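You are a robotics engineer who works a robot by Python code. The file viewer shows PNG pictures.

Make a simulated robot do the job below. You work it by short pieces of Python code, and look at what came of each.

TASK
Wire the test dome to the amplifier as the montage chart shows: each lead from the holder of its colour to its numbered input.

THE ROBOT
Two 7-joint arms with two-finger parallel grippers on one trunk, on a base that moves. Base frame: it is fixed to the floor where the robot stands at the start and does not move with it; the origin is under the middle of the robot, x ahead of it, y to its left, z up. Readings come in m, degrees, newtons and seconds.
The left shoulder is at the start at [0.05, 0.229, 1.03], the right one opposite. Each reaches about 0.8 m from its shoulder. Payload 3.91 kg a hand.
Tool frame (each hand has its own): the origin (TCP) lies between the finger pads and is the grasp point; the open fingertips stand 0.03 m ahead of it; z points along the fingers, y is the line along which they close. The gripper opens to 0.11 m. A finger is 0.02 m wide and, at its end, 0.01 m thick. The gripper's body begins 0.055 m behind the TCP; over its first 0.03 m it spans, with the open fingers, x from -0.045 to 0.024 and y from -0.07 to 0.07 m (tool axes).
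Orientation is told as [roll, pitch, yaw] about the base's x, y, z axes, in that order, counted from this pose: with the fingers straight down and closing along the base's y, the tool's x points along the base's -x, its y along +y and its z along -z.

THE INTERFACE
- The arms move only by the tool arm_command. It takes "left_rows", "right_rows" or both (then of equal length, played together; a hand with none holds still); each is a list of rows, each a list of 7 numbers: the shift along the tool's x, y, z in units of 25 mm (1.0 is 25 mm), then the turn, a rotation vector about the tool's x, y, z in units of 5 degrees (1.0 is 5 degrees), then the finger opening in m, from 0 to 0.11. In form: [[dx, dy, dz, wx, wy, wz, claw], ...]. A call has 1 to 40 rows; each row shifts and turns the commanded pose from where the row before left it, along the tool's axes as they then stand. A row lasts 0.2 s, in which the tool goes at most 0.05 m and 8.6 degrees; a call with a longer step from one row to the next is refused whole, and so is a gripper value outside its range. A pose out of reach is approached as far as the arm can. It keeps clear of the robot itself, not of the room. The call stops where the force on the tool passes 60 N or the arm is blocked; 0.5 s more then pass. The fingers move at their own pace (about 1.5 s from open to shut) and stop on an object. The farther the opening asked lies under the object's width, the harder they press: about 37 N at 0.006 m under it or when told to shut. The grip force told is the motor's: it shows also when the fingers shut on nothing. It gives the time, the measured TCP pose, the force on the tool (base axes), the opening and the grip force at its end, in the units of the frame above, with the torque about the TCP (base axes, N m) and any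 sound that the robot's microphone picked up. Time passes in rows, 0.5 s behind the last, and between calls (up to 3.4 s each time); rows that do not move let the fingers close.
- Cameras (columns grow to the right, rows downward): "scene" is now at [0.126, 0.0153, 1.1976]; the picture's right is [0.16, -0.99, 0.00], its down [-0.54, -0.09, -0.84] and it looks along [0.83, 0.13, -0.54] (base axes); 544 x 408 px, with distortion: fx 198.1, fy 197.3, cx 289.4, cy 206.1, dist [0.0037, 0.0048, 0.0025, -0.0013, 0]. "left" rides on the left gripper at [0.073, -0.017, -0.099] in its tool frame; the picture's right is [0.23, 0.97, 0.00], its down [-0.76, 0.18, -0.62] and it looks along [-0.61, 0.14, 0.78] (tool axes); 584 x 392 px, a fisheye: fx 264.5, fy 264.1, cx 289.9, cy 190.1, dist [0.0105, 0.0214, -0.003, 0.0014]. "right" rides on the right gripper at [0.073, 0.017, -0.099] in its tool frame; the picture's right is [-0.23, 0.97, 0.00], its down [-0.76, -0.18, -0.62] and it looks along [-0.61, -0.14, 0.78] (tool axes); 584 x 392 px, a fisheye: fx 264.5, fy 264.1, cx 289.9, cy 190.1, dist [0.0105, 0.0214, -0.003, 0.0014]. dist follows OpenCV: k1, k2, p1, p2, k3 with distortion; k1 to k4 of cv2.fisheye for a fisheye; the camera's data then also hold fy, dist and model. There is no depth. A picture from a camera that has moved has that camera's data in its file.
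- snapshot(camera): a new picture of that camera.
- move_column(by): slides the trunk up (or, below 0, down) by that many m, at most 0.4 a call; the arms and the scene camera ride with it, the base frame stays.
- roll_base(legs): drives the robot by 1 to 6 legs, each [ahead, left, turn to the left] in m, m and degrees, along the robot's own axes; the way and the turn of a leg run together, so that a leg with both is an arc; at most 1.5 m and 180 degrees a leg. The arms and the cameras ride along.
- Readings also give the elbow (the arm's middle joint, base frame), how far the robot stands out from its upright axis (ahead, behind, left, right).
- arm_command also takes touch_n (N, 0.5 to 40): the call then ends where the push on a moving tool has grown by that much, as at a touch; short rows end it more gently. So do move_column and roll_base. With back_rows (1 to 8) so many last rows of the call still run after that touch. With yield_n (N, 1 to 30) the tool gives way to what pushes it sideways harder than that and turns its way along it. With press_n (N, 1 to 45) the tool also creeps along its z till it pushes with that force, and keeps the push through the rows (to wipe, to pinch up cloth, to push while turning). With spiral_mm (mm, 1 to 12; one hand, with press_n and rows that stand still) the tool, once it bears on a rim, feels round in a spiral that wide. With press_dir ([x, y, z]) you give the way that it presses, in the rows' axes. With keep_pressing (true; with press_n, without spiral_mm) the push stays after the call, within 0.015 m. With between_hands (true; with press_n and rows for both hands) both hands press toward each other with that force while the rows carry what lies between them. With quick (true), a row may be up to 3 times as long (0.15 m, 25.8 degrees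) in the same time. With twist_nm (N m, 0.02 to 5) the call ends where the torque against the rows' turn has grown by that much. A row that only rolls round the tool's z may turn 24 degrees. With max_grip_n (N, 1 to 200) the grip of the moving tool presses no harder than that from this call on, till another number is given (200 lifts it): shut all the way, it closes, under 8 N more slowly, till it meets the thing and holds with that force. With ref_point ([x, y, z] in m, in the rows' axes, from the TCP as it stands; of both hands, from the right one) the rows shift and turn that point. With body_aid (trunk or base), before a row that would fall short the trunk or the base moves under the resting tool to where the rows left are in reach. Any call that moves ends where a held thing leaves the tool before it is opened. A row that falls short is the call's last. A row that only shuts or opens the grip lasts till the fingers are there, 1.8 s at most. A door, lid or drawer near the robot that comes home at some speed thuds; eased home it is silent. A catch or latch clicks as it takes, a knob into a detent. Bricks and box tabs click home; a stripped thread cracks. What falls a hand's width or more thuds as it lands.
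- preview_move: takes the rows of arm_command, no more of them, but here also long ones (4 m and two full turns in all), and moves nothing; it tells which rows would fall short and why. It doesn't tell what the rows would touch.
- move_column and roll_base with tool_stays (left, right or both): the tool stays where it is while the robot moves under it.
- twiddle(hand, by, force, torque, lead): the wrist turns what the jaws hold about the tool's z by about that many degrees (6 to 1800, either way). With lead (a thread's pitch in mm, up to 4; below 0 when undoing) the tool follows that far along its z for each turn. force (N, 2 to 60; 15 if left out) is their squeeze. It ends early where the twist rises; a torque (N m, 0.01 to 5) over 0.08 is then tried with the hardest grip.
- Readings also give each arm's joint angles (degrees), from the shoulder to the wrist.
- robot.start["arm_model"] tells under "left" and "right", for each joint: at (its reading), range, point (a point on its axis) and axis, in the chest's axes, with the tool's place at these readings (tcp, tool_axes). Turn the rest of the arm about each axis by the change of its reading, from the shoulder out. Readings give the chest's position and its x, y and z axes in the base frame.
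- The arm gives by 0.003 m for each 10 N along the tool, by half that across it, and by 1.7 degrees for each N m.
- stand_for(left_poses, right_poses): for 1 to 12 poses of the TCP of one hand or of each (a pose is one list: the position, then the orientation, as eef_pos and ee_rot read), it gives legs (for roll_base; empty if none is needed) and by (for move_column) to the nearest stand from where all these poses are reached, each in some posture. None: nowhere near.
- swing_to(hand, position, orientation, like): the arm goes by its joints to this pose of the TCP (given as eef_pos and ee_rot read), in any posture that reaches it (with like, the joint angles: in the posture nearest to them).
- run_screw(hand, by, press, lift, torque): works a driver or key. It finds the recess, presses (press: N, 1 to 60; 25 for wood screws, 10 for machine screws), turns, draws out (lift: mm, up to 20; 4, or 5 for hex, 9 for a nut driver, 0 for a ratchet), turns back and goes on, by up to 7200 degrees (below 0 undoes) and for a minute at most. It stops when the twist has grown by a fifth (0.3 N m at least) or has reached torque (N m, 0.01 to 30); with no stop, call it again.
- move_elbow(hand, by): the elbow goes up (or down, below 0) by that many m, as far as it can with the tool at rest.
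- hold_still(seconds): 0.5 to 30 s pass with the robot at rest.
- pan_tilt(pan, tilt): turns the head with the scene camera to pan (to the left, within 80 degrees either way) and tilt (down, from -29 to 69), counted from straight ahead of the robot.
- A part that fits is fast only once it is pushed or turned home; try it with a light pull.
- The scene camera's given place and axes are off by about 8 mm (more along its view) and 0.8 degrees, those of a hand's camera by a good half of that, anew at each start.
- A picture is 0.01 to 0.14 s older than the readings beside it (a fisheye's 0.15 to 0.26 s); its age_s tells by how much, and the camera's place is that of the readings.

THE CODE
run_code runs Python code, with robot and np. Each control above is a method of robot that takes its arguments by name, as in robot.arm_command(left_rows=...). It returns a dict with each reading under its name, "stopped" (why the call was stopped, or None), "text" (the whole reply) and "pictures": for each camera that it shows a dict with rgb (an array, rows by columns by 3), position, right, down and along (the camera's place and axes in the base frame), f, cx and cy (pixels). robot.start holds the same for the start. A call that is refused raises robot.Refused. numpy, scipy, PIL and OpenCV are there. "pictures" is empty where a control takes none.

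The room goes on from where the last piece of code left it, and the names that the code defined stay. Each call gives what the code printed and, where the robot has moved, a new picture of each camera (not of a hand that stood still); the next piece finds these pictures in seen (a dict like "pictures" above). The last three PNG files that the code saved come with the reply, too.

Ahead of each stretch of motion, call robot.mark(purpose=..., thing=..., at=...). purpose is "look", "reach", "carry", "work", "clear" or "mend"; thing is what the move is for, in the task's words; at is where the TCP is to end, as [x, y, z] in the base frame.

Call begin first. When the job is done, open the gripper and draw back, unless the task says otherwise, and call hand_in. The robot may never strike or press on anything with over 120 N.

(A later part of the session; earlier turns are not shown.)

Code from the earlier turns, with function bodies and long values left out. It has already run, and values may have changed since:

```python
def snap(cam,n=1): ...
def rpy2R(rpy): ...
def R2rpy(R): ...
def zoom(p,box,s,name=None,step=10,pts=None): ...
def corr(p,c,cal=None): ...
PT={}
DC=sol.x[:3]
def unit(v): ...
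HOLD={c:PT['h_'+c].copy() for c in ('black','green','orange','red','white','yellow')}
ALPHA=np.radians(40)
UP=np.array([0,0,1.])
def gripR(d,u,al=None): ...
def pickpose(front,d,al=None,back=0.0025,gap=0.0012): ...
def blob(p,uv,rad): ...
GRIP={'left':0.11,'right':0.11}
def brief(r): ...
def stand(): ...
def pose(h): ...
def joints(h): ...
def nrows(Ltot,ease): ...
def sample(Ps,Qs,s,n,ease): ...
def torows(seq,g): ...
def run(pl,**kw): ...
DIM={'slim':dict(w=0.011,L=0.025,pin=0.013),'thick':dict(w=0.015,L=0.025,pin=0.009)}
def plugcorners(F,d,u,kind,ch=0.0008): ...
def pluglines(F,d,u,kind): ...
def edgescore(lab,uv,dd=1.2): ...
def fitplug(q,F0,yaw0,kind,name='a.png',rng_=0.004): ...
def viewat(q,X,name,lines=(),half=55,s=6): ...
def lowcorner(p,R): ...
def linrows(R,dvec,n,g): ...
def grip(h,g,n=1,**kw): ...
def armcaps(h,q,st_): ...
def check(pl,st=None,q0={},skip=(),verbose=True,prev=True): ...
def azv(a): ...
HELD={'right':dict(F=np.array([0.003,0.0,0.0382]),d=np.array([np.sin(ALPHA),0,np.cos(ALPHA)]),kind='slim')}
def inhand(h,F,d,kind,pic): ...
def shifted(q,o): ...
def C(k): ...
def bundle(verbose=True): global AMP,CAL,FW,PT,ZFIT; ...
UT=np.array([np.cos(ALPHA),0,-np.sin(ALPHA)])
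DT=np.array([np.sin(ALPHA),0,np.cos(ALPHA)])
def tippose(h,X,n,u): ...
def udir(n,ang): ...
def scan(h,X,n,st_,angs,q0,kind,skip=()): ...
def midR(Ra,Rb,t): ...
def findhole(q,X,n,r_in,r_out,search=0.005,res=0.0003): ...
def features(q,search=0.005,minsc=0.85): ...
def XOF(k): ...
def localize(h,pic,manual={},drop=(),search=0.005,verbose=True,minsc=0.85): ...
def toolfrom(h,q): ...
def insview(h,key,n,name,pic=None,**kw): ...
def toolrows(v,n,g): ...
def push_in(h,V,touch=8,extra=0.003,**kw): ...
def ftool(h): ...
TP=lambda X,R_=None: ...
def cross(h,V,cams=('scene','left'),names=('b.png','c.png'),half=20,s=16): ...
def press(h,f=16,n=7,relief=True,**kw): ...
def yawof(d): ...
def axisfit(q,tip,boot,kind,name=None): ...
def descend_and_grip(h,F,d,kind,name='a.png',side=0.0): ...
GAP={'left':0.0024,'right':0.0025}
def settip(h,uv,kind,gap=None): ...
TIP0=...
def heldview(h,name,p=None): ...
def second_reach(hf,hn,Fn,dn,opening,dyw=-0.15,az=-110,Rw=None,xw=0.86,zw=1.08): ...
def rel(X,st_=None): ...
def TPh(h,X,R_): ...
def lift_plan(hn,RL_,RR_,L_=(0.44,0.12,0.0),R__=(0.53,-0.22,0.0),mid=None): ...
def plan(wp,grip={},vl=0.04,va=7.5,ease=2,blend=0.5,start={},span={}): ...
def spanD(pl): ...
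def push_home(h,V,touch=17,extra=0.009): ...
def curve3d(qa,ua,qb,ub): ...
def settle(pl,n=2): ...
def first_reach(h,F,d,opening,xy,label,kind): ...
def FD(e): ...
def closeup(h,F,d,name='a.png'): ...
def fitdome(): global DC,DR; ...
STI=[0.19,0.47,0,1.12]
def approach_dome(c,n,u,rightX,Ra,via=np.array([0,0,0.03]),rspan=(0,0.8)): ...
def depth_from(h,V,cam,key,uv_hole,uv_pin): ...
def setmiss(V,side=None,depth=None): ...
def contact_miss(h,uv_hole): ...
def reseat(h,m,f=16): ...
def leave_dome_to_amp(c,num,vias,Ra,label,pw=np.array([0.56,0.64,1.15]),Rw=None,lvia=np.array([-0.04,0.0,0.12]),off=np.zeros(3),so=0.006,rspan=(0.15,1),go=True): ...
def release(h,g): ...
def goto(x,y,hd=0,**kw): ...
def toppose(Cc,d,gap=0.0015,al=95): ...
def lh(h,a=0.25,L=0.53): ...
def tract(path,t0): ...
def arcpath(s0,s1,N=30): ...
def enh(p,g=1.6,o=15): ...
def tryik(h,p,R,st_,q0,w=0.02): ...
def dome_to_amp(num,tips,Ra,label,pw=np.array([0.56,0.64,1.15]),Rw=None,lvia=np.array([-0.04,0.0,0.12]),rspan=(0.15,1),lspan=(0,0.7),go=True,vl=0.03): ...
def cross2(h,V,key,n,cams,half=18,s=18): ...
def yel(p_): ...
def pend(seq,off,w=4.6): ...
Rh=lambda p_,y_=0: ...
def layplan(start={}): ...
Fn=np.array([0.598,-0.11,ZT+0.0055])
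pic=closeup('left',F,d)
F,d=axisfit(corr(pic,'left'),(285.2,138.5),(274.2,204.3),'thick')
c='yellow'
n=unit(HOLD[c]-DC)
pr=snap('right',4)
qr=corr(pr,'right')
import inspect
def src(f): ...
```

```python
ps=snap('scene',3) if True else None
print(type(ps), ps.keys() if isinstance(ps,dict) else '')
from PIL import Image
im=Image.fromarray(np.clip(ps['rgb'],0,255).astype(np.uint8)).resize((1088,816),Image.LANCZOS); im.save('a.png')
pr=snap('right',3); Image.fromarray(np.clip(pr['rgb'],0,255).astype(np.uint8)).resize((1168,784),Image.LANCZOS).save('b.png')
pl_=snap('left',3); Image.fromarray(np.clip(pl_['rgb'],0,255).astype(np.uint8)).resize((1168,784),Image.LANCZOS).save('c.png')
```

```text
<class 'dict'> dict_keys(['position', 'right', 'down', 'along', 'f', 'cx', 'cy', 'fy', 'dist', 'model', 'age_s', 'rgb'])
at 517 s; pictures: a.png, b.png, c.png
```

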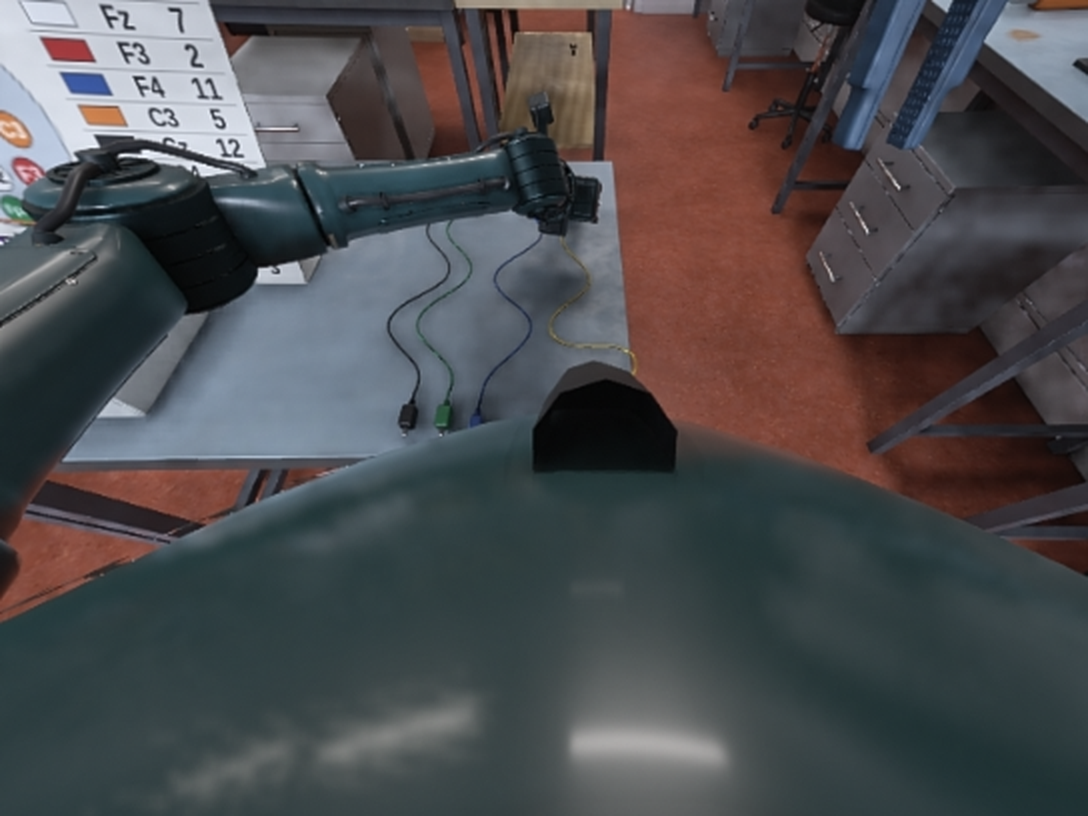

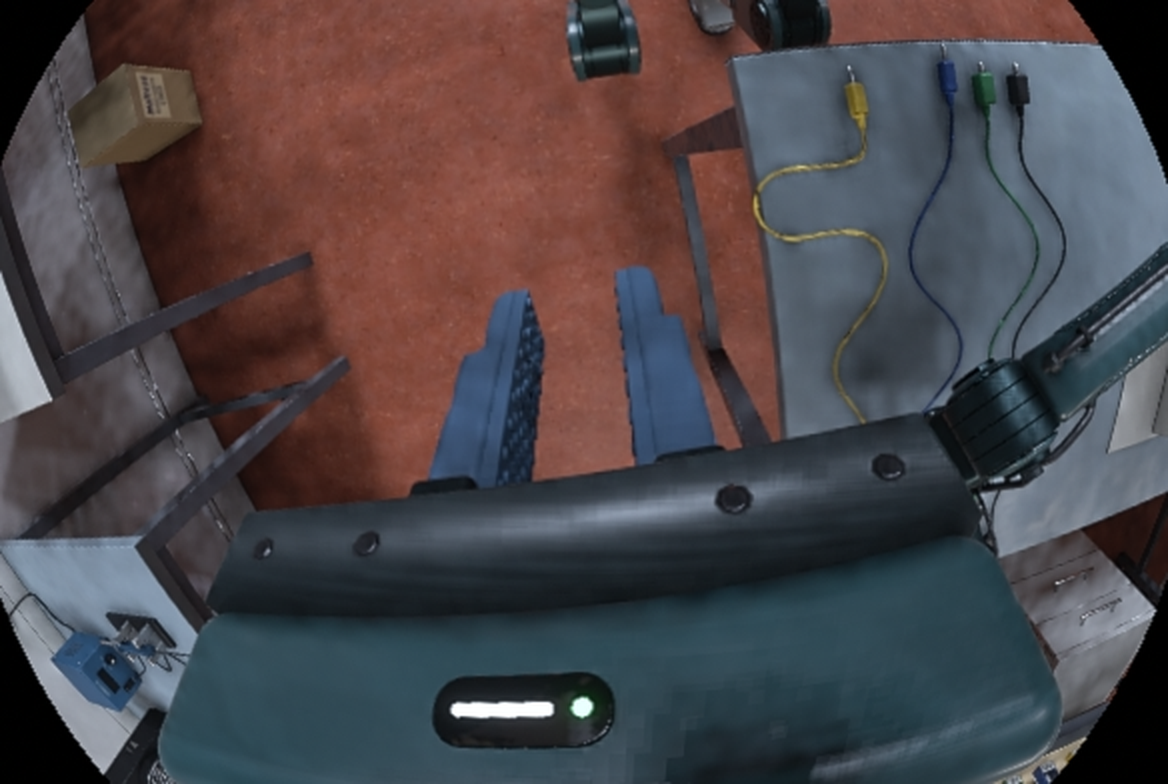

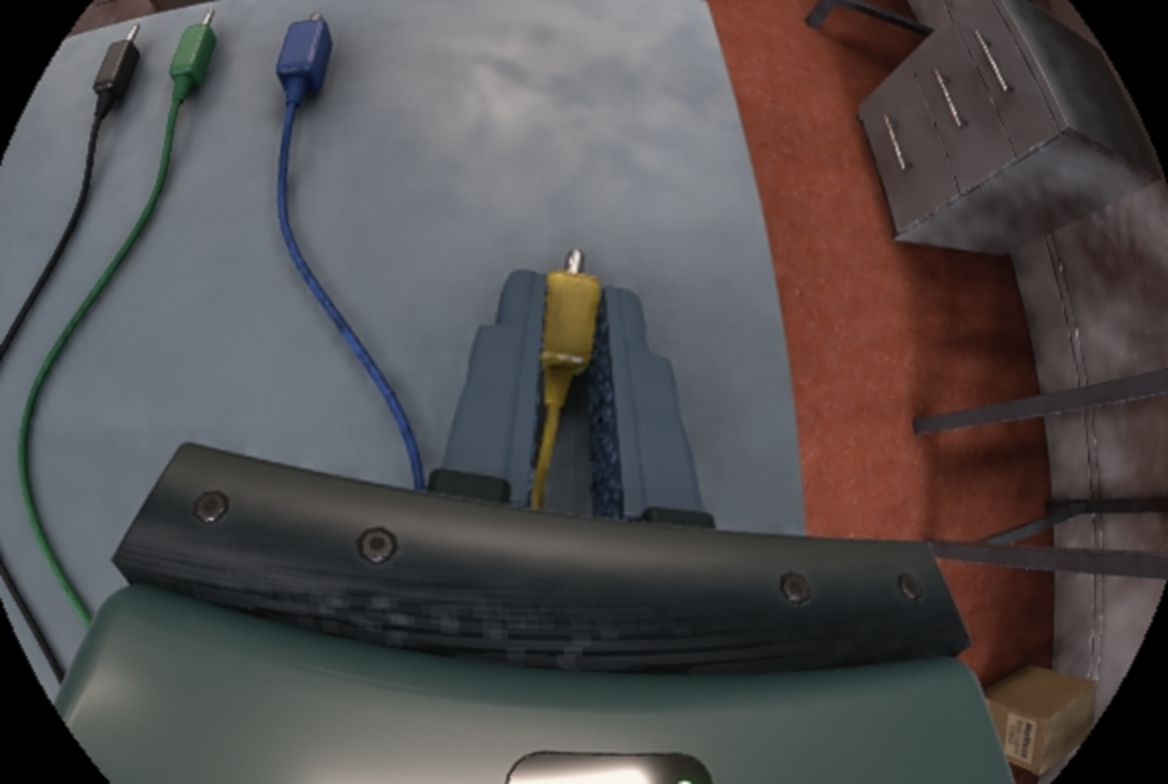

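```python
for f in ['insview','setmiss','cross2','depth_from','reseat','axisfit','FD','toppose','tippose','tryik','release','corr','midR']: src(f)
print(DIM,GAP,GRIP,TIP0,np.degrees(ALPHA),DT,UT)
print({k:np.round(v,4) for k,v in HOLD.items()},DC)
print({k:np.round(v,4) for k,v in PT.items()} if isinstance(PT,dict) else PT)
```

```text
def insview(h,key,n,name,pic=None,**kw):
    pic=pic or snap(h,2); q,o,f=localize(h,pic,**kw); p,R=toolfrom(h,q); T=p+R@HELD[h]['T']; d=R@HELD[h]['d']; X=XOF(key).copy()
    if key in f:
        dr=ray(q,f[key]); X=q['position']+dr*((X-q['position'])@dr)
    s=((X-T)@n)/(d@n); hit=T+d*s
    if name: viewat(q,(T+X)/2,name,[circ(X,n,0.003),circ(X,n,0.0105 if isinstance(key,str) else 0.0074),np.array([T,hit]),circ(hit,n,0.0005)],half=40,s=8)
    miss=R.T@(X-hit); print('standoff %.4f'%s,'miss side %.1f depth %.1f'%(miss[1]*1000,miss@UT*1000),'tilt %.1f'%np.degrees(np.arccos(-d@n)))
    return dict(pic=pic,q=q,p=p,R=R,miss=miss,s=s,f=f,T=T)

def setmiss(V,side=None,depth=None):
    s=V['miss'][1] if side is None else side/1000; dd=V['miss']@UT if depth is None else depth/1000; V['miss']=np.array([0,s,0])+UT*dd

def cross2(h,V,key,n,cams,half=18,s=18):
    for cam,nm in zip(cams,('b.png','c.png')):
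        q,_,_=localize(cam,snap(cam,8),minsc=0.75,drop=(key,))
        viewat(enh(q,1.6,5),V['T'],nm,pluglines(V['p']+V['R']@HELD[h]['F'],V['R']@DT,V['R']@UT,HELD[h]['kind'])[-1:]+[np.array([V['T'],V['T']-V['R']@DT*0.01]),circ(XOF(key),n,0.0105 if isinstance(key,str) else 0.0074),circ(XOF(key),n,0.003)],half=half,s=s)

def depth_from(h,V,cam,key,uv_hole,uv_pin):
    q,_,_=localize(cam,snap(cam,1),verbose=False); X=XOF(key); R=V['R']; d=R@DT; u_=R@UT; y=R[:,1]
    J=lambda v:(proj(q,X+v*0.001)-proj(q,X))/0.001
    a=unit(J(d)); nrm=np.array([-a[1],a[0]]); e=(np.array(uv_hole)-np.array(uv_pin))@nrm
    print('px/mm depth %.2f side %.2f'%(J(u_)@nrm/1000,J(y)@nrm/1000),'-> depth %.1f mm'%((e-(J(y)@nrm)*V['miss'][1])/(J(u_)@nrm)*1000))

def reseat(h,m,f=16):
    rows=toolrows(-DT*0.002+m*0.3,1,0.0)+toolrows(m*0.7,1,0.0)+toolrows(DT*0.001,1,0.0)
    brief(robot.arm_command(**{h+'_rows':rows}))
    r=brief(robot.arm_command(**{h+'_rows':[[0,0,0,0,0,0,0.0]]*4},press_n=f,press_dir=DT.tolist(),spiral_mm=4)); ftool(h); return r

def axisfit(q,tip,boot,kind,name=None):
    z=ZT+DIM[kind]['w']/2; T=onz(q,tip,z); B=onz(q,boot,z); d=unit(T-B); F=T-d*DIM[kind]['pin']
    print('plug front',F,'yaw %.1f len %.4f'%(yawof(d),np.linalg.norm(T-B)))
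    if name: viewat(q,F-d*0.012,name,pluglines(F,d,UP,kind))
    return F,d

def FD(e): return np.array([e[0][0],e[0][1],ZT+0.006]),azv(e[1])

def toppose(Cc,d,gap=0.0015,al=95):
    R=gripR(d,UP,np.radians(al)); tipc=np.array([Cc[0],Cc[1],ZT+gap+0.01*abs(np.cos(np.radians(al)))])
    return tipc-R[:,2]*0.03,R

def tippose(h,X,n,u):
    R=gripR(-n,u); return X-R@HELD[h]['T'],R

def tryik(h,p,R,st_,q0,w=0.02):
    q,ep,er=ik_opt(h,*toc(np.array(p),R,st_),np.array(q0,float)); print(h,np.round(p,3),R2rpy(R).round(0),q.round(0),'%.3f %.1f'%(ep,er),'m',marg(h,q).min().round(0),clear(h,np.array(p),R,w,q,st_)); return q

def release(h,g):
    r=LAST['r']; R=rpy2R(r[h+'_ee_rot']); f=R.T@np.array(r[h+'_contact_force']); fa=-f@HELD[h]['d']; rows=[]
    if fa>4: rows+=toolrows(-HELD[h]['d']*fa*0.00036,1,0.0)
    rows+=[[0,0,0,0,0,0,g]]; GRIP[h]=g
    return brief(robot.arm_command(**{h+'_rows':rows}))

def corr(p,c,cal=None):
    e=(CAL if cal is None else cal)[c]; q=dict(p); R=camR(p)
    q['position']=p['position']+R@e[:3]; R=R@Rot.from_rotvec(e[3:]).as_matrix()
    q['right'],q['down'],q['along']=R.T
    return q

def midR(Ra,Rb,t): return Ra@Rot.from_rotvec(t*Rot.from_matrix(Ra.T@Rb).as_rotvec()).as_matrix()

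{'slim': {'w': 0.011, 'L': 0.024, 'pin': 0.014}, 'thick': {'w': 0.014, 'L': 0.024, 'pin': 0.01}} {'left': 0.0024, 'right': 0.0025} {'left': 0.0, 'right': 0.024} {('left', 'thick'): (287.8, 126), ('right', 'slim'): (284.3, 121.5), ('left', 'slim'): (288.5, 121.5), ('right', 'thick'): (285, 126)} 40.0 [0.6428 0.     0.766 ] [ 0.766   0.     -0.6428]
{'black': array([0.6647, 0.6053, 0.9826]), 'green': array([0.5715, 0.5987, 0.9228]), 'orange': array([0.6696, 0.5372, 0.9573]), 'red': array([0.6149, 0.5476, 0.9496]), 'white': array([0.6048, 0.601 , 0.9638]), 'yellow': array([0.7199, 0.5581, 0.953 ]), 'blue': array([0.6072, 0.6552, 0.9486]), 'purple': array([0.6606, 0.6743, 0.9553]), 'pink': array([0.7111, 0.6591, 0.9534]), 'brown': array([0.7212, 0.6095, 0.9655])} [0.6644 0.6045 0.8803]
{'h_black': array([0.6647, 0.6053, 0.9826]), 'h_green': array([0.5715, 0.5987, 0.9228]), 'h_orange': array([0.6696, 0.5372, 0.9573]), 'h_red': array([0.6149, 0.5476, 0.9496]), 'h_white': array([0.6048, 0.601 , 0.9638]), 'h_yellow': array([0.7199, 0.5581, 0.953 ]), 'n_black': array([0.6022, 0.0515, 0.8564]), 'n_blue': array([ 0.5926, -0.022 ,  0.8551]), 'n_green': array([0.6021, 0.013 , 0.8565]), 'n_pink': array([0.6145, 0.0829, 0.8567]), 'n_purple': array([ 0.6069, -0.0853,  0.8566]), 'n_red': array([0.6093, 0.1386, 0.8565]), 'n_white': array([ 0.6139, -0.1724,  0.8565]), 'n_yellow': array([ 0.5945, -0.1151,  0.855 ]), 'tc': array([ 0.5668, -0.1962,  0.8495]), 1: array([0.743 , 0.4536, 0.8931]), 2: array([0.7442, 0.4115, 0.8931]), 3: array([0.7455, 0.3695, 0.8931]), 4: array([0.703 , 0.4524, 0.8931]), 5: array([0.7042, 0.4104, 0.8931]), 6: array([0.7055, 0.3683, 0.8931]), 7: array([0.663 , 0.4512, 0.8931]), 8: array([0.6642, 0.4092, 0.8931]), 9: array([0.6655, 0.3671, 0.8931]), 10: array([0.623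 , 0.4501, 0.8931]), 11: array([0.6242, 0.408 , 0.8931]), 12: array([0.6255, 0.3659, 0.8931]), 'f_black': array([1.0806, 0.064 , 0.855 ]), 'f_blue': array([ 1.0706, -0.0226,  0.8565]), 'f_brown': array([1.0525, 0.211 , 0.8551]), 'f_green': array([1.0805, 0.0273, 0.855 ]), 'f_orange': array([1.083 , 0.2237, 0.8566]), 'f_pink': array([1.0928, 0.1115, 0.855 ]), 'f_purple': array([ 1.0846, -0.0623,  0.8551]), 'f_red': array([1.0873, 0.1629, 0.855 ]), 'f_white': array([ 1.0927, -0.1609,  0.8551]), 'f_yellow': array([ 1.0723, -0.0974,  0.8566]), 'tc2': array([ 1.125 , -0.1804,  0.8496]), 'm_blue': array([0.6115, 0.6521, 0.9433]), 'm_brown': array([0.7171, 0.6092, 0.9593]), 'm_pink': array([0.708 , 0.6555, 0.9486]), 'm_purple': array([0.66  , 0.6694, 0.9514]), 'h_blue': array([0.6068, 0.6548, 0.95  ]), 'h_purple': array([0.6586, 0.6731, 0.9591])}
at 517 s; pictures: none, as the robot has not moved
```

```python
settip('left',(287.6,124.2),'thick')
c='yellow'; n=unit(HOLD[c]-DC); u=udir(n,0); Ri=gripR(-n,u)
print(R2rpy(Ri), joints('left'), joints('right'))
qr=corr(pr,'right')
Fn,dn=axisfit(qr,(424,32.3),(431,64),'slim','a.png')
pn,Rn=pickpose(Fn,dn); print(pn,R2rpy(Rn))
print([ (j['range']) for j in robot.start['arm_model']['left']['joints']] if 'joints' in robot.start['arm_model']['left'] else robot.start['arm_model']['left'].keys())
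scan('left',HOLD[c],n,STI,[-40,-20,0,20,40],joints('left'),'thick',('h'+c,))
```

```text
left tip [ 0.0107 -0.0002  0.0475] front [ 0.0042 -0.0002  0.0398]
[  0.       4.8967 -39.9681] [  77.    15.6  -92.1   73.4   34.1  -52.4 -112.9] [ 133.7   38.6 -113.1   97.4  135.3 -101.8   54.3]
plug front [ 0.595  -0.1096  0.8555] yaw -175.5 len 0.0493
box (372, -5, 482, 104) s 6
[ 0.6276 -0.107   0.8781] [-0.     50.      4.5039]
dict_keys(['at', 'range', 'point', 'axis', 'slides', 'tcp', 'tool_axes'])
-40 q [  95.   10.  -94.   40.  119. -107.  -36.] m8 wrist [0.82 0.6  1.16] cam [0.74 0.64 1.08] {'fing': (0.017, 'dome'), 'body': (0.039, 'hbrown'), 'cam': (0.07, 'hbrown'), 'arm': (0.086, 'chart')}
-20 q [ 99.  16. -96.  59. 112. -97. -11.] m18 wrist [0.77 0.58 1.18] cam [0.7  0.62 1.1 ] {'fing': (0.017, 'dome'), 'body': (0.042, 'hbrown'), 'cam': (0.08, 'hbrown'), 'arm': (0.094, 'hbrown')}
0 q [ 103.   16. -101.   69.  105.  -93.   11.] m22 wrist [0.74 0.54 1.18] cam [0.67 0.58 1.1 ] {'fing': (0.017, 'dome'), 'body': (0.049, 'hbrown'), 'cam': (0.098, 'hbrown'), 'arm': (0.105, 'hbrown')}
20 q [ 107.   12. -106.   73.   99.  -94.   33.] m21 wrist [0.71 0.5  1.18] cam [0.64 0.54 1.09] {'fing': (0.017, 'dome'), 'body': (0.047, 'horange'), 'cam': (0.084, 'horange'), 'arm': (0.103, 'horange')}
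40 q [ 108.    5. -111.   71.   95.  -98.   52.] m17 wrist [0.7  0.46 1.16] cam [0.63 0.5  1.07] {'fing': (0.017, 'dome'), 'body': (0.041, 'horange'), 'cam': (0.074, 'horange'), 'arm': (0.092, 'horange')}
at 517 s; pictures: a.png
```

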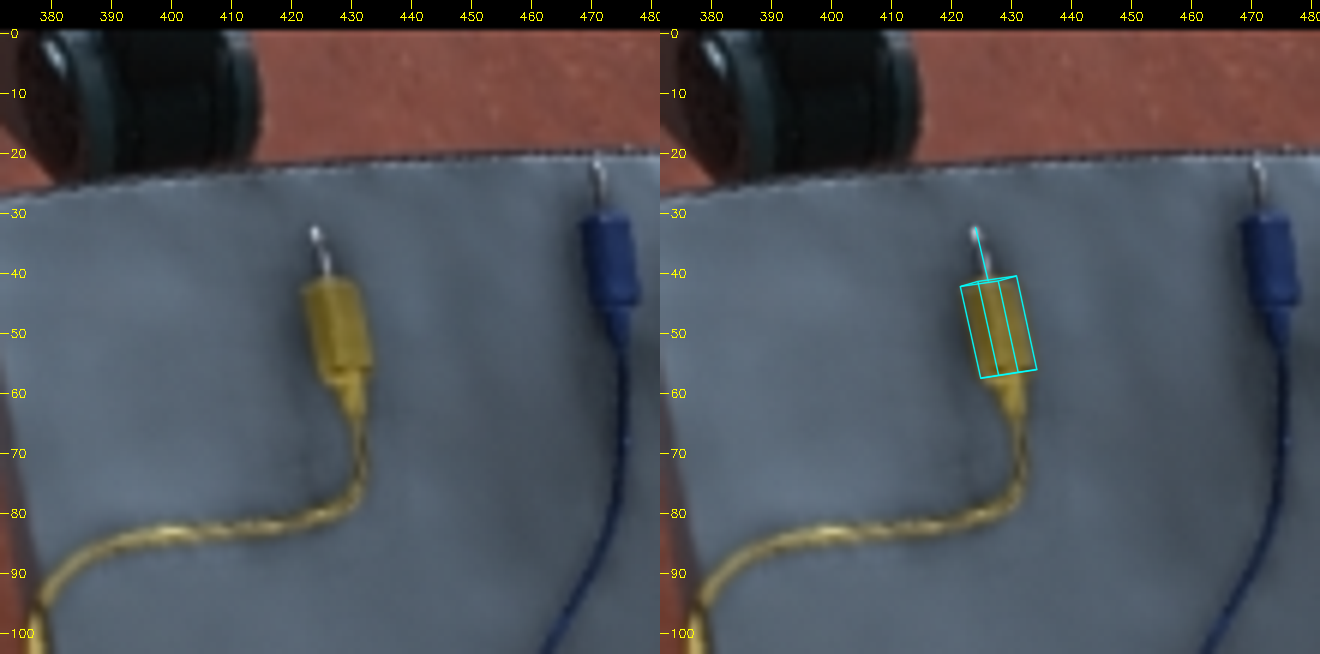

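```python
p,R=pose('left'); prr,Rr=pose('right')
Rw=Rh(15,-75) if False else None
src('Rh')
for Rw in [gripR([0,0,-1],azv(110)), rpy2R([0,10,-75]), Ri]:
    print(R2rpy(Rw))
    wf=[(p+np.array([-0.02,0,0.07]),R),(np.array([0.90,-0.02,1.04]),midR(R,Rw,0.4)),(np.array([0.80,0.07,1.08]),Rw)]
    wn=[(np.array([0.655,Fn[1]-0.11,1.04]),midR(Rr,Rn,0.7)),(pn+np.array([0.01,-0.02,0.07]),Rn),(pn+np.array([0.003,0,0.028]),Rn)]
    pl=plan({'left':wf,'right':wn},grip={'right':0.024},vl=0.03,va=7)
    check(pl)
    print(np.round([np.linalg.norm(a[0]+a[1]@HELD['left']['F']-Fn) for a in pl['seq']['left']],2))
```

```text
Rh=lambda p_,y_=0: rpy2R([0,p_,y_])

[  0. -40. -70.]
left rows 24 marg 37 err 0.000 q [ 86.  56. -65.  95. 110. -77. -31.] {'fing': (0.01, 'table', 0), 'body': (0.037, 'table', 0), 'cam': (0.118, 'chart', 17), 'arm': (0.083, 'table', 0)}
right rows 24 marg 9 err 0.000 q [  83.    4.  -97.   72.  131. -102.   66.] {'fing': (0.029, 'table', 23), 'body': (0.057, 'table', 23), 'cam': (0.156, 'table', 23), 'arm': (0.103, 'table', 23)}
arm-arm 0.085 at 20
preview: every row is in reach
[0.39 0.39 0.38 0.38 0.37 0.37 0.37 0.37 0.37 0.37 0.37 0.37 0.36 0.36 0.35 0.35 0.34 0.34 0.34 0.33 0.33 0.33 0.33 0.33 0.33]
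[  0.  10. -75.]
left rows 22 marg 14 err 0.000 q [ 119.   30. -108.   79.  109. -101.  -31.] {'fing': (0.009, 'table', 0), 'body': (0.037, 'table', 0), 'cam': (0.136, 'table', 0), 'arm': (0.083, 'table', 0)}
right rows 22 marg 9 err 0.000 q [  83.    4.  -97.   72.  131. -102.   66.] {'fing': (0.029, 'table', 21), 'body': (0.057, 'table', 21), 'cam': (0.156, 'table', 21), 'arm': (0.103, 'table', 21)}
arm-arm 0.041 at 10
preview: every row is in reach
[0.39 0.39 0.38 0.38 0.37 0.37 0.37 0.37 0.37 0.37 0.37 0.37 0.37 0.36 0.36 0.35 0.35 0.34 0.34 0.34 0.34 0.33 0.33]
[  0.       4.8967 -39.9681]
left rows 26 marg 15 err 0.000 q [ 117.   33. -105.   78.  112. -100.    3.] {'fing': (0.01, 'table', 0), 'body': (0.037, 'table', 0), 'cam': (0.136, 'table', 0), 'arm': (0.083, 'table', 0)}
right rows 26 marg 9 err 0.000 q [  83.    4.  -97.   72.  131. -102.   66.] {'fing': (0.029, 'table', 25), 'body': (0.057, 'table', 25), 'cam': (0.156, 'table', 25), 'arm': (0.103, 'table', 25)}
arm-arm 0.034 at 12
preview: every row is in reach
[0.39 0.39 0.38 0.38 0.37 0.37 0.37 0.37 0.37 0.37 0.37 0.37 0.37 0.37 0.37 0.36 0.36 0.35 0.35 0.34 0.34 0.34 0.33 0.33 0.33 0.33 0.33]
at 517 s; pictures: scene
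```

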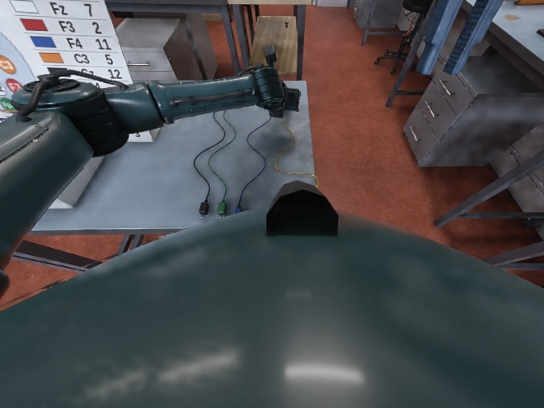

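```python
Rw=rpy2R([0,0,-70])
wf=[(p+np.array([-0.02,0,0.07]),R),(np.array([0.90,-0.01,1.04]),midR(R,Rw,0.4)),(np.array([0.80,0.08,1.08]),Rw)]
wn=[(np.array([0.655,Fn[1]-0.11,1.04]),midR(Rr,Rn,0.7)),(pn+np.array([0.01,-0.02,0.07]),Rn),(pn+np.array([0.003,0,0.028]),Rn)]
pl=plan({'left':wf,'right':wn},grip={'right':0.024},vl=0.03,va=7,span={'left':(0,0.85),'right':(0.15,1)})
check(pl)
print(np.round([np.linalg.norm(a[0]+a[1]@HELD['left']['F']-Fn) for a in pl['seq']['left']],2))
robot.mark(purpose="reach",thing="yellow lead's slim plug",at=pn.round(3).tolist())
r=run(settle(pl,1))
pic=closeup('right',Fn,dn)
```

```text
left rows 28 marg 18 err 0.000 q [ 115.   38. -101.   82.  109.  -97.  -27.] {'fing': (0.009, 'table', 0), 'body': (0.037, 'table', 0), 'cam': (0.136, 'table', 0), 'arm': (0.082, 'table', 0)}
right rows 28 marg 8 err 0.000 q [  83.    4.  -97.   72.  131. -102.   66.] {'fing': (0.029, 'table', 27), 'body': (0.057, 'table', 27), 'cam': (0.156, 'table', 27), 'arm': (0.103, 'table', 27)}
arm-arm 0.098 at 13
preview: every row is in reach
[0.39 0.39 0.38 0.38 0.37 0.37 0.37 0.37 0.37 0.37 0.37 0.37 0.37 0.37 0.36 0.36 0.35 0.35 0.35 0.34 0.34 0.34 0.34 0.34 0.34 0.34 0.34 0.34 0.34]
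t=523.5 stopped=None base=[0.2917, -0.137, 0.7] chest=[0.2921, -0.1384, 1.1179]
 left pos=[0.801, 0.0806, 1.0805] rot=[-0.1, -0.2, -70.1] F=[-1.2, 0.7, -0.6] M=[0.01, 0.04, -0.01] w=0.0136 g=36.8 q=[104, 38, -84, 82, 99, -106, -25]
 right pos=[0.6315, -0.1053, 0.9058] rot=[-0.1, 49.9, 4.4] F=[-0.5, 0.5, -0.1] M=[0.0, -0.02, -0.02] w=0.0238 g=0.0 q=[94, 1, -113, 72, 145, -95, 58]
  >left joints allow a turn about the tool's z of: [140.0, -200.0]
  >right joints allow a turn about the tool's z of: [120.0, -240.0]
at 524 s; pictures: scene, right, left, a.png
```

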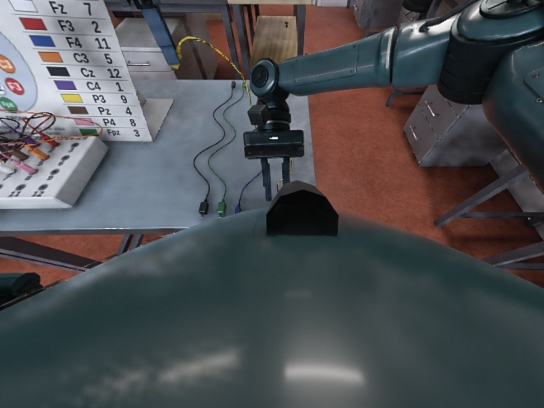

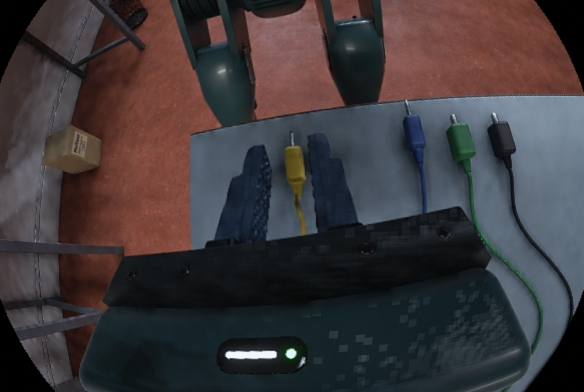

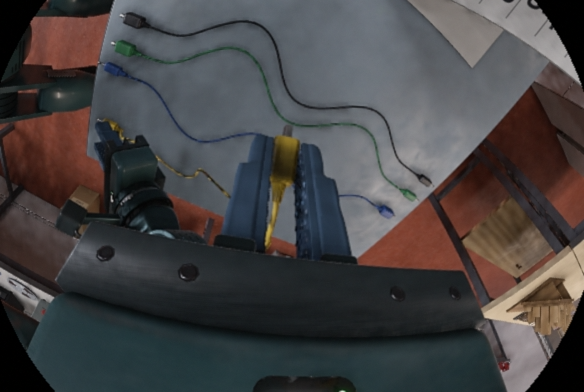

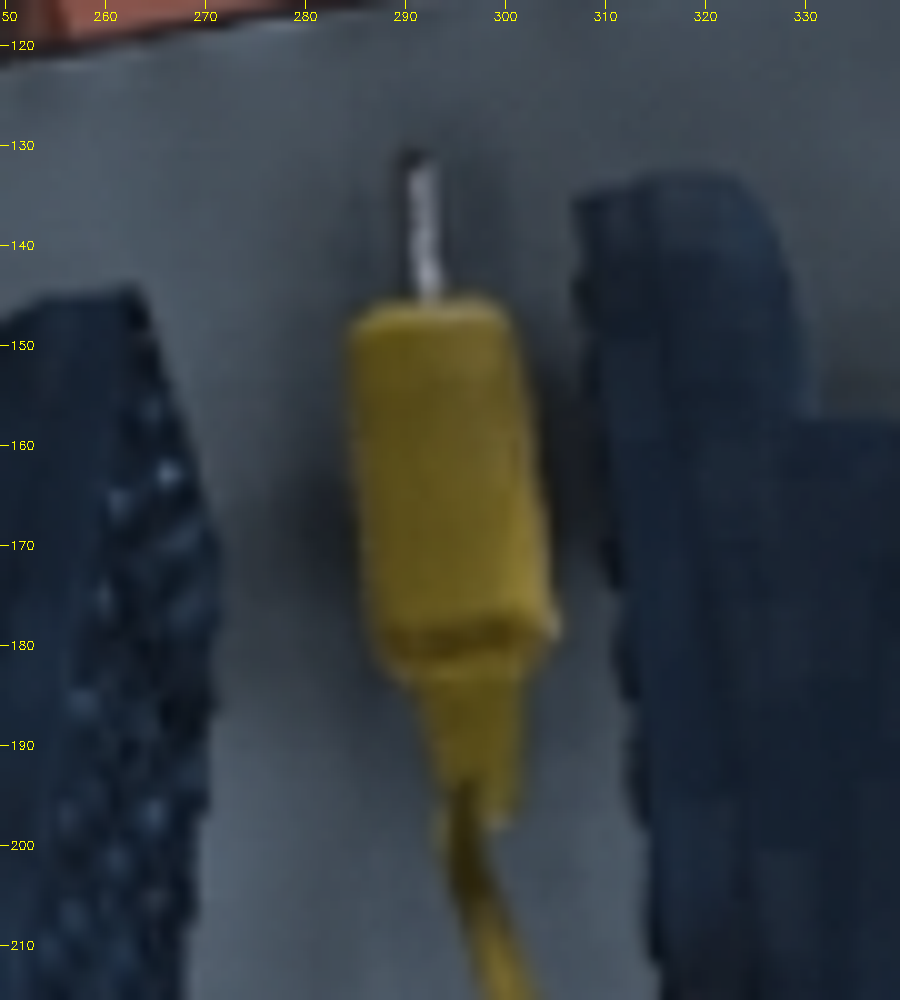

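```python
F,d=axisfit(corr(pic,'right'),(291.3,130.3),(297.6,198.5),'slim','b.png')
robot.mark(purpose="reach",thing="yellow lead's slim plug",at=pickpose(F,d)[0].round(3).tolist())
descend_and_grip('right',F,d,'slim')
```

```text
plug front [ 0.5934 -0.1093  0.8555] yaw -179.0 len 0.0498
box (239, 109, 349, 219) s 6
t=527.0 stopped=None base=[0.2917, -0.1369, 0.7] chest=[0.291, -0.1394, 1.1111]
 left pos=[0.8003, 0.0803, 1.0798] rot=[-0.1, -0.2, -70.1] F=[-0.6, -0.2, -1.0] M=[-0.02, 0.0, -0.01] w=0.0136 g=36.9 q=[105, 38, -84, 82, 100, -106, -25]
 right pos=[0.6262, -0.1092, 0.8774] rot=[-0.2, 50.3, 1.0] F=[0.1, 0.1, -0.1] M=[0.01, -0.03, 0.0] w=0.0238 g=0.1 q=[90, 3, -113, 73, 143, -92, 60]
  >right joints allow a turn about the tool's z of: [120.0, -240.0]
  >a touch in row 12; it went on from row 15
low corner z 0.8511
t=528.0 stopped=None base=[0.2917, -0.137, 0.7] chest=[0.291, -0.1393, 1.1111]
 left pos=[0.8003, 0.0804, 1.0797] rot=[-0.1, -0.2, -70.1] F=[0.0, 0.6, -0.7] M=[-0.01, 0.01, -0.01] w=0.0136 g=36.6 q=[105, 38, -84, 82, 100, -106, -25]
 right pos=[0.6263, -0.1092, 0.8775] rot=[-0.2, 50.3, 1.0] F=[0.4, 1.0, 0.3] M=[-0.03, -0.01, 0.01] w=0.0109 g=36.6 q=[90, 3, -113, 73, 143, -92, 60]
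  >right joints allow a turn about the tool's z of: [120.0, -240.0]
right tip [ 0.0116 -0.0001  0.0511] front [ 0.0026 -0.0001  0.0403]
at 528 s; pictures: scene, right, b.png, a.png
```

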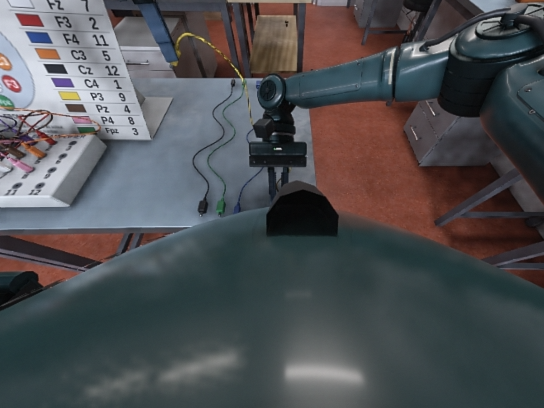

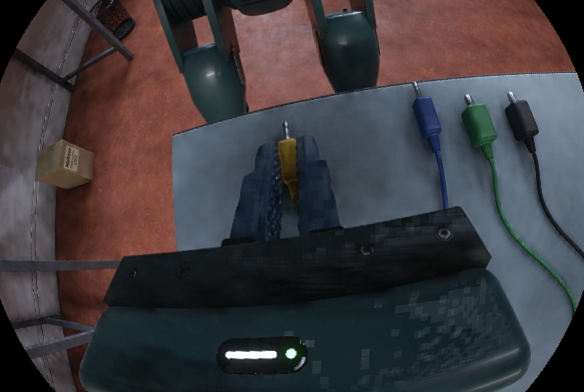

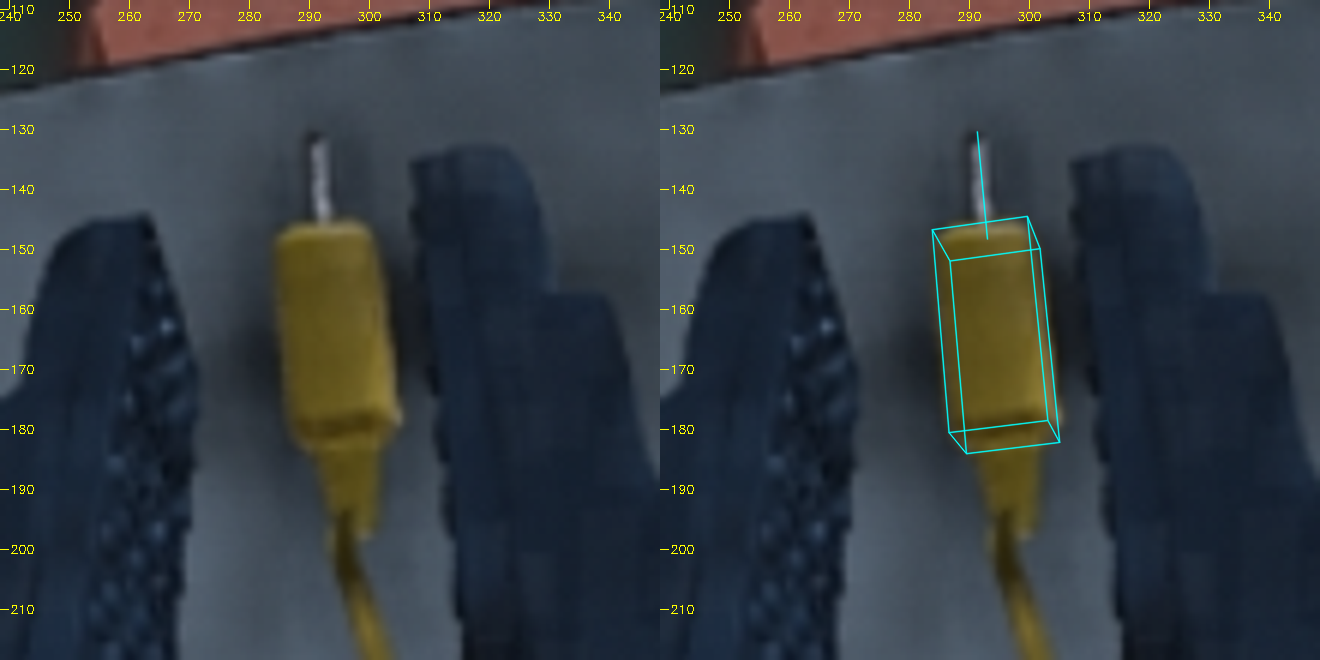

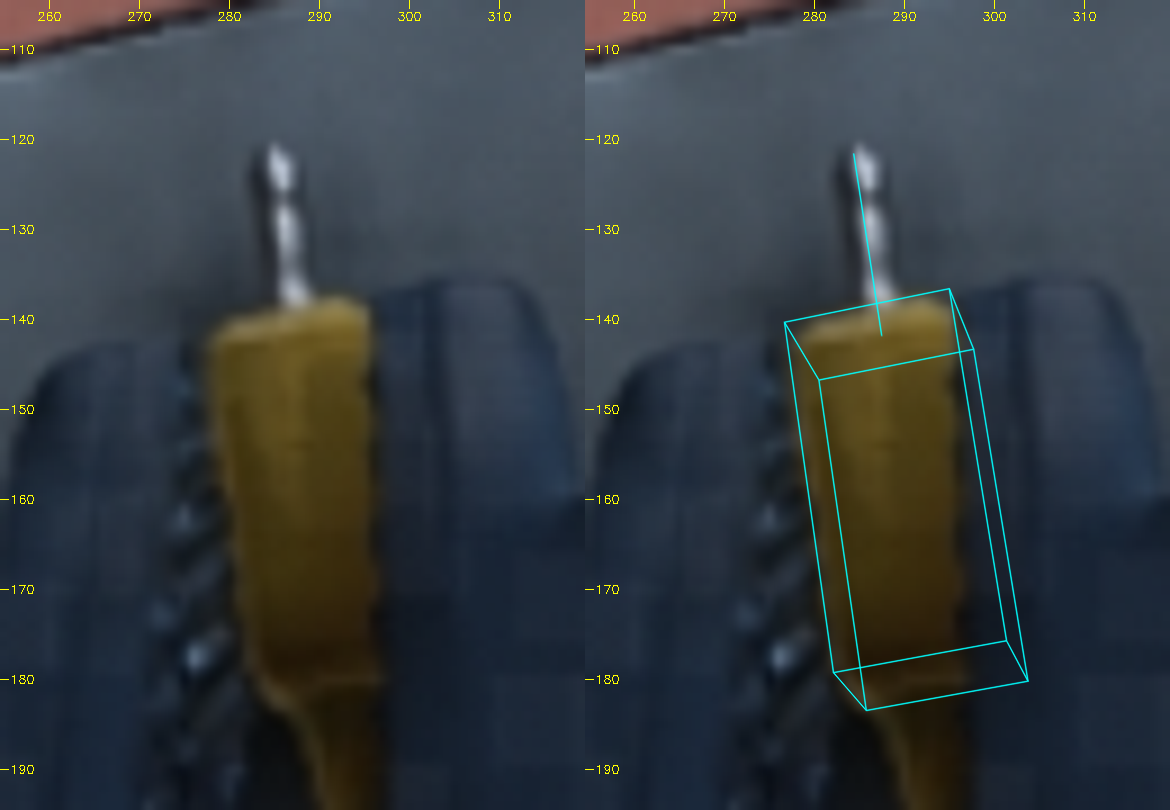

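```python
settip('right',(284.6,120.7),'slim')
q0=joints('right')
for az in (-150,-130,-115,-100,-85):
    Ra=gripR([0,0,-1],azv(az)); p_,R_=TPh('right',PT[9]-np.array([0,0,0.014]),Ra); print(az,end=' '); tryik('right',p_,R_,STI,[60,20,-90,70,100,-60,60],0.011)
Ra=gripR([0,0,-1],azv(-115))
pl=lift_plan('right',Ri,Ra,L_=(0.46,0.12,0),R__=(0.48,-0.17,0)); E=check(pl); spanD(pl)
print(pl['seq']['left'][-1][0],pl['seq']['right'][-1][0])
```

```text
right tip [0.0119 0.0002 0.0514] front [0.0029 0.0002 0.0407]
-150 right [0.645 0.355 0.926] [ -0. -40.  30.] [ 68.  51. -76. 127.  49. -67.  48.] 0.000 0.0 m 17.0 {'fing': (0.003, 'amp'), 'body': (0.059, 'amp'), 'cam': (0.08, 'amp'), 'arm': (0.103, 'amp')}
-130 right [0.65  0.349 0.926] [  0. -40.  50.] [ 63.  54. -68. 121.  67. -58.  15.] 0.000 0.0 m 23.0 {'fing': (0.003, 'amp'), 'body': (0.06, 'amp'), 'cam': (0.084, 'table'), 'arm': (0.109, 'amp')}
-115 right [0.656 0.345 0.926] [ -0. -40.  65.] [ 61.  54. -64. 114.  83. -59. -11.] 0.000 0.0 m 30.0 {'fing': (0.003, 'amp'), 'body': (0.062, 'amp'), 'cam': (0.084, 'table'), 'arm': (0.116, 'amp')}
-100 right [0.661 0.344 0.926] [ -0. -40.  80.] [ 62.  51. -62. 105.  96. -65. -34.] 0.000 0.0 m 39.0 {'fing': (0.003, 'amp'), 'body': (0.068, 'amp'), 'cam': (0.084, 'table'), 'arm': (0.121, 'amp')}
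-85 right [0.668 0.343 0.926] [ -0. -40.  95.] [ 66.  46. -65.  95. 106. -73. -54.] 0.000 0.0 m 42.0 {'fing': (0.003, 'amp'), 'body': (0.071, 'amp'), 'cam': (0.084, 'table'), 'arm': (0.122, 'amp')}
turn [  6.3446 -79.9594 -70.1049]
right rows 20 marg 12 err 0.000 q [101.  57. -68. 101. 113. -81. -15.] {'fing': (0.011, 'table', 0), 'body': (0.038, 'table', 0), 'cam': (0.138, 'table', 0), 'arm': (0.084, 'table', 0)}
left rows 20 marg 10 err 0.000 q [ 126.   21. -103.   74.  123. -105.   12.] {'fing': (0.17, 'chart', 0), 'body': (0.141, 'chart', 0), 'cam': (0.193, 'chart', 0), 'arm': (0.195, 'chart', 0)}
arm-arm 0.085 at 4
preview: every row is in reach
plug distance [0.34 0.33 0.32 0.3  0.29 0.28 0.28 0.27 0.27 0.27 0.27 0.27 0.27 0.27 0.27 0.27 0.27 0.28 0.28 0.28 0.29]
[ 0.7607 -0.0224  1.1575] [ 0.7633 -0.3246  1.1582]
at 528 s; pictures: scene
```

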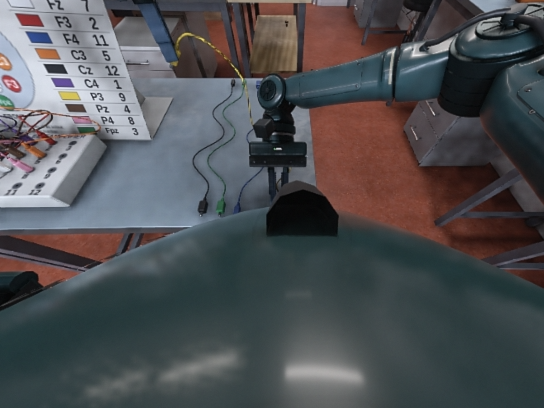

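```python
pl=lift_plan('right',Ri,Ra,L_=(0.49,0.17,0.01),R__=(0.48,-0.14,0.01)); E=check(pl); spanD(pl)
robot.mark(purpose="carry",thing="yellow lead to the dome and amplifier",at=pl['seq']['right'][-1][0].round(3).tolist())
r=run(pl)
```

```text
turn [  6.3446 -79.9594 -70.1049]
right rows 20 marg 12 err 0.000 q [103.  53. -69. 100. 113. -80. -10.] {'fing': (0.011, 'table', 0), 'body': (0.038, 'table', 0), 'cam': (0.138, 'table', 0), 'arm': (0.084, 'table', 0)}
left rows 20 marg 7 err 0.000 q [ 127.   23. -106.   67.  121. -108.    2.] {'fing': (0.169, 'chart', 0), 'body': (0.14, 'chart', 0), 'cam': (0.192, 'chart', 0), 'arm': (0.194, 'chart', 0)}
arm-arm 0.092 at 4
preview: every row is in reach
plug distance [0.34 0.33 0.32 0.3  0.29 0.29 0.29 0.28 0.28 0.28 0.28 0.28 0.28 0.29 0.29 0.29 0.29 0.3  0.3  0.3  0.31]
t=532.5 stopped=None base=[0.2917, -0.137, 0.7] chest=[0.2923, -0.1376, 1.1199]
 left pos=[0.7888, 0.0264, 1.1682] rot=[0.0, 5.1, -40.0] F=[-0.6, 0.1, -0.4] M=[0.02, 0.02, -0.01] w=0.0136 g=37.3 q=[125, 24, -104, 69, 120, -108, 3]
 right pos=[0.764, -0.2947, 1.168] rot=[-0.1, -40.3, 65.0] F=[0.2, 0.4, -0.2] M=[-0.02, -0.02, -0.02] w=0.0109 g=36.5 q=[112, 56, -82, 102, 117, -73, -13]
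  >left joints allow a turn about the tool's z of: [180.0, -180.0]
  >right joints allow a turn about the tool's z of: [210.0, -160.0]
at 533 s; pictures: scene, right, left
```

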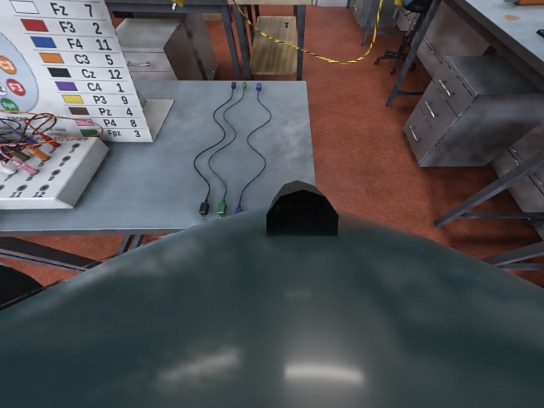

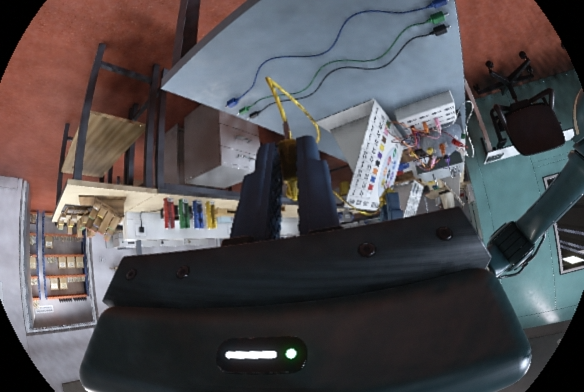

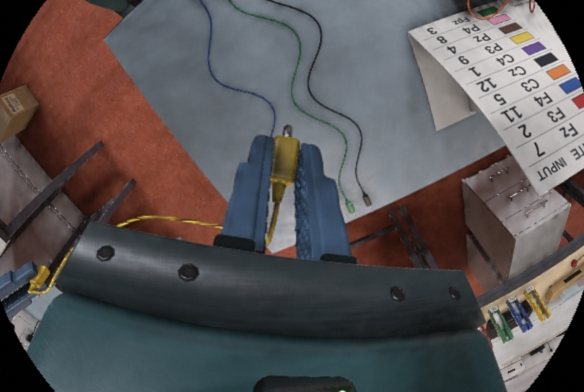

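```python
pr=snap('right',4); pl_=snap('left',4); ps=snap('scene',4)
zoom(enh(pr,1.5,5),(230,60,350,220),6,'a.png'); zoom(enh(pl_,1.3,5),(0,170,300,330),4,'b.png'); zoom(enh(ps,1.2,0),(160,0,420,100),5,'c.png')
```

```text
at 533 s; pictures: a.png, b.png, c.png
```

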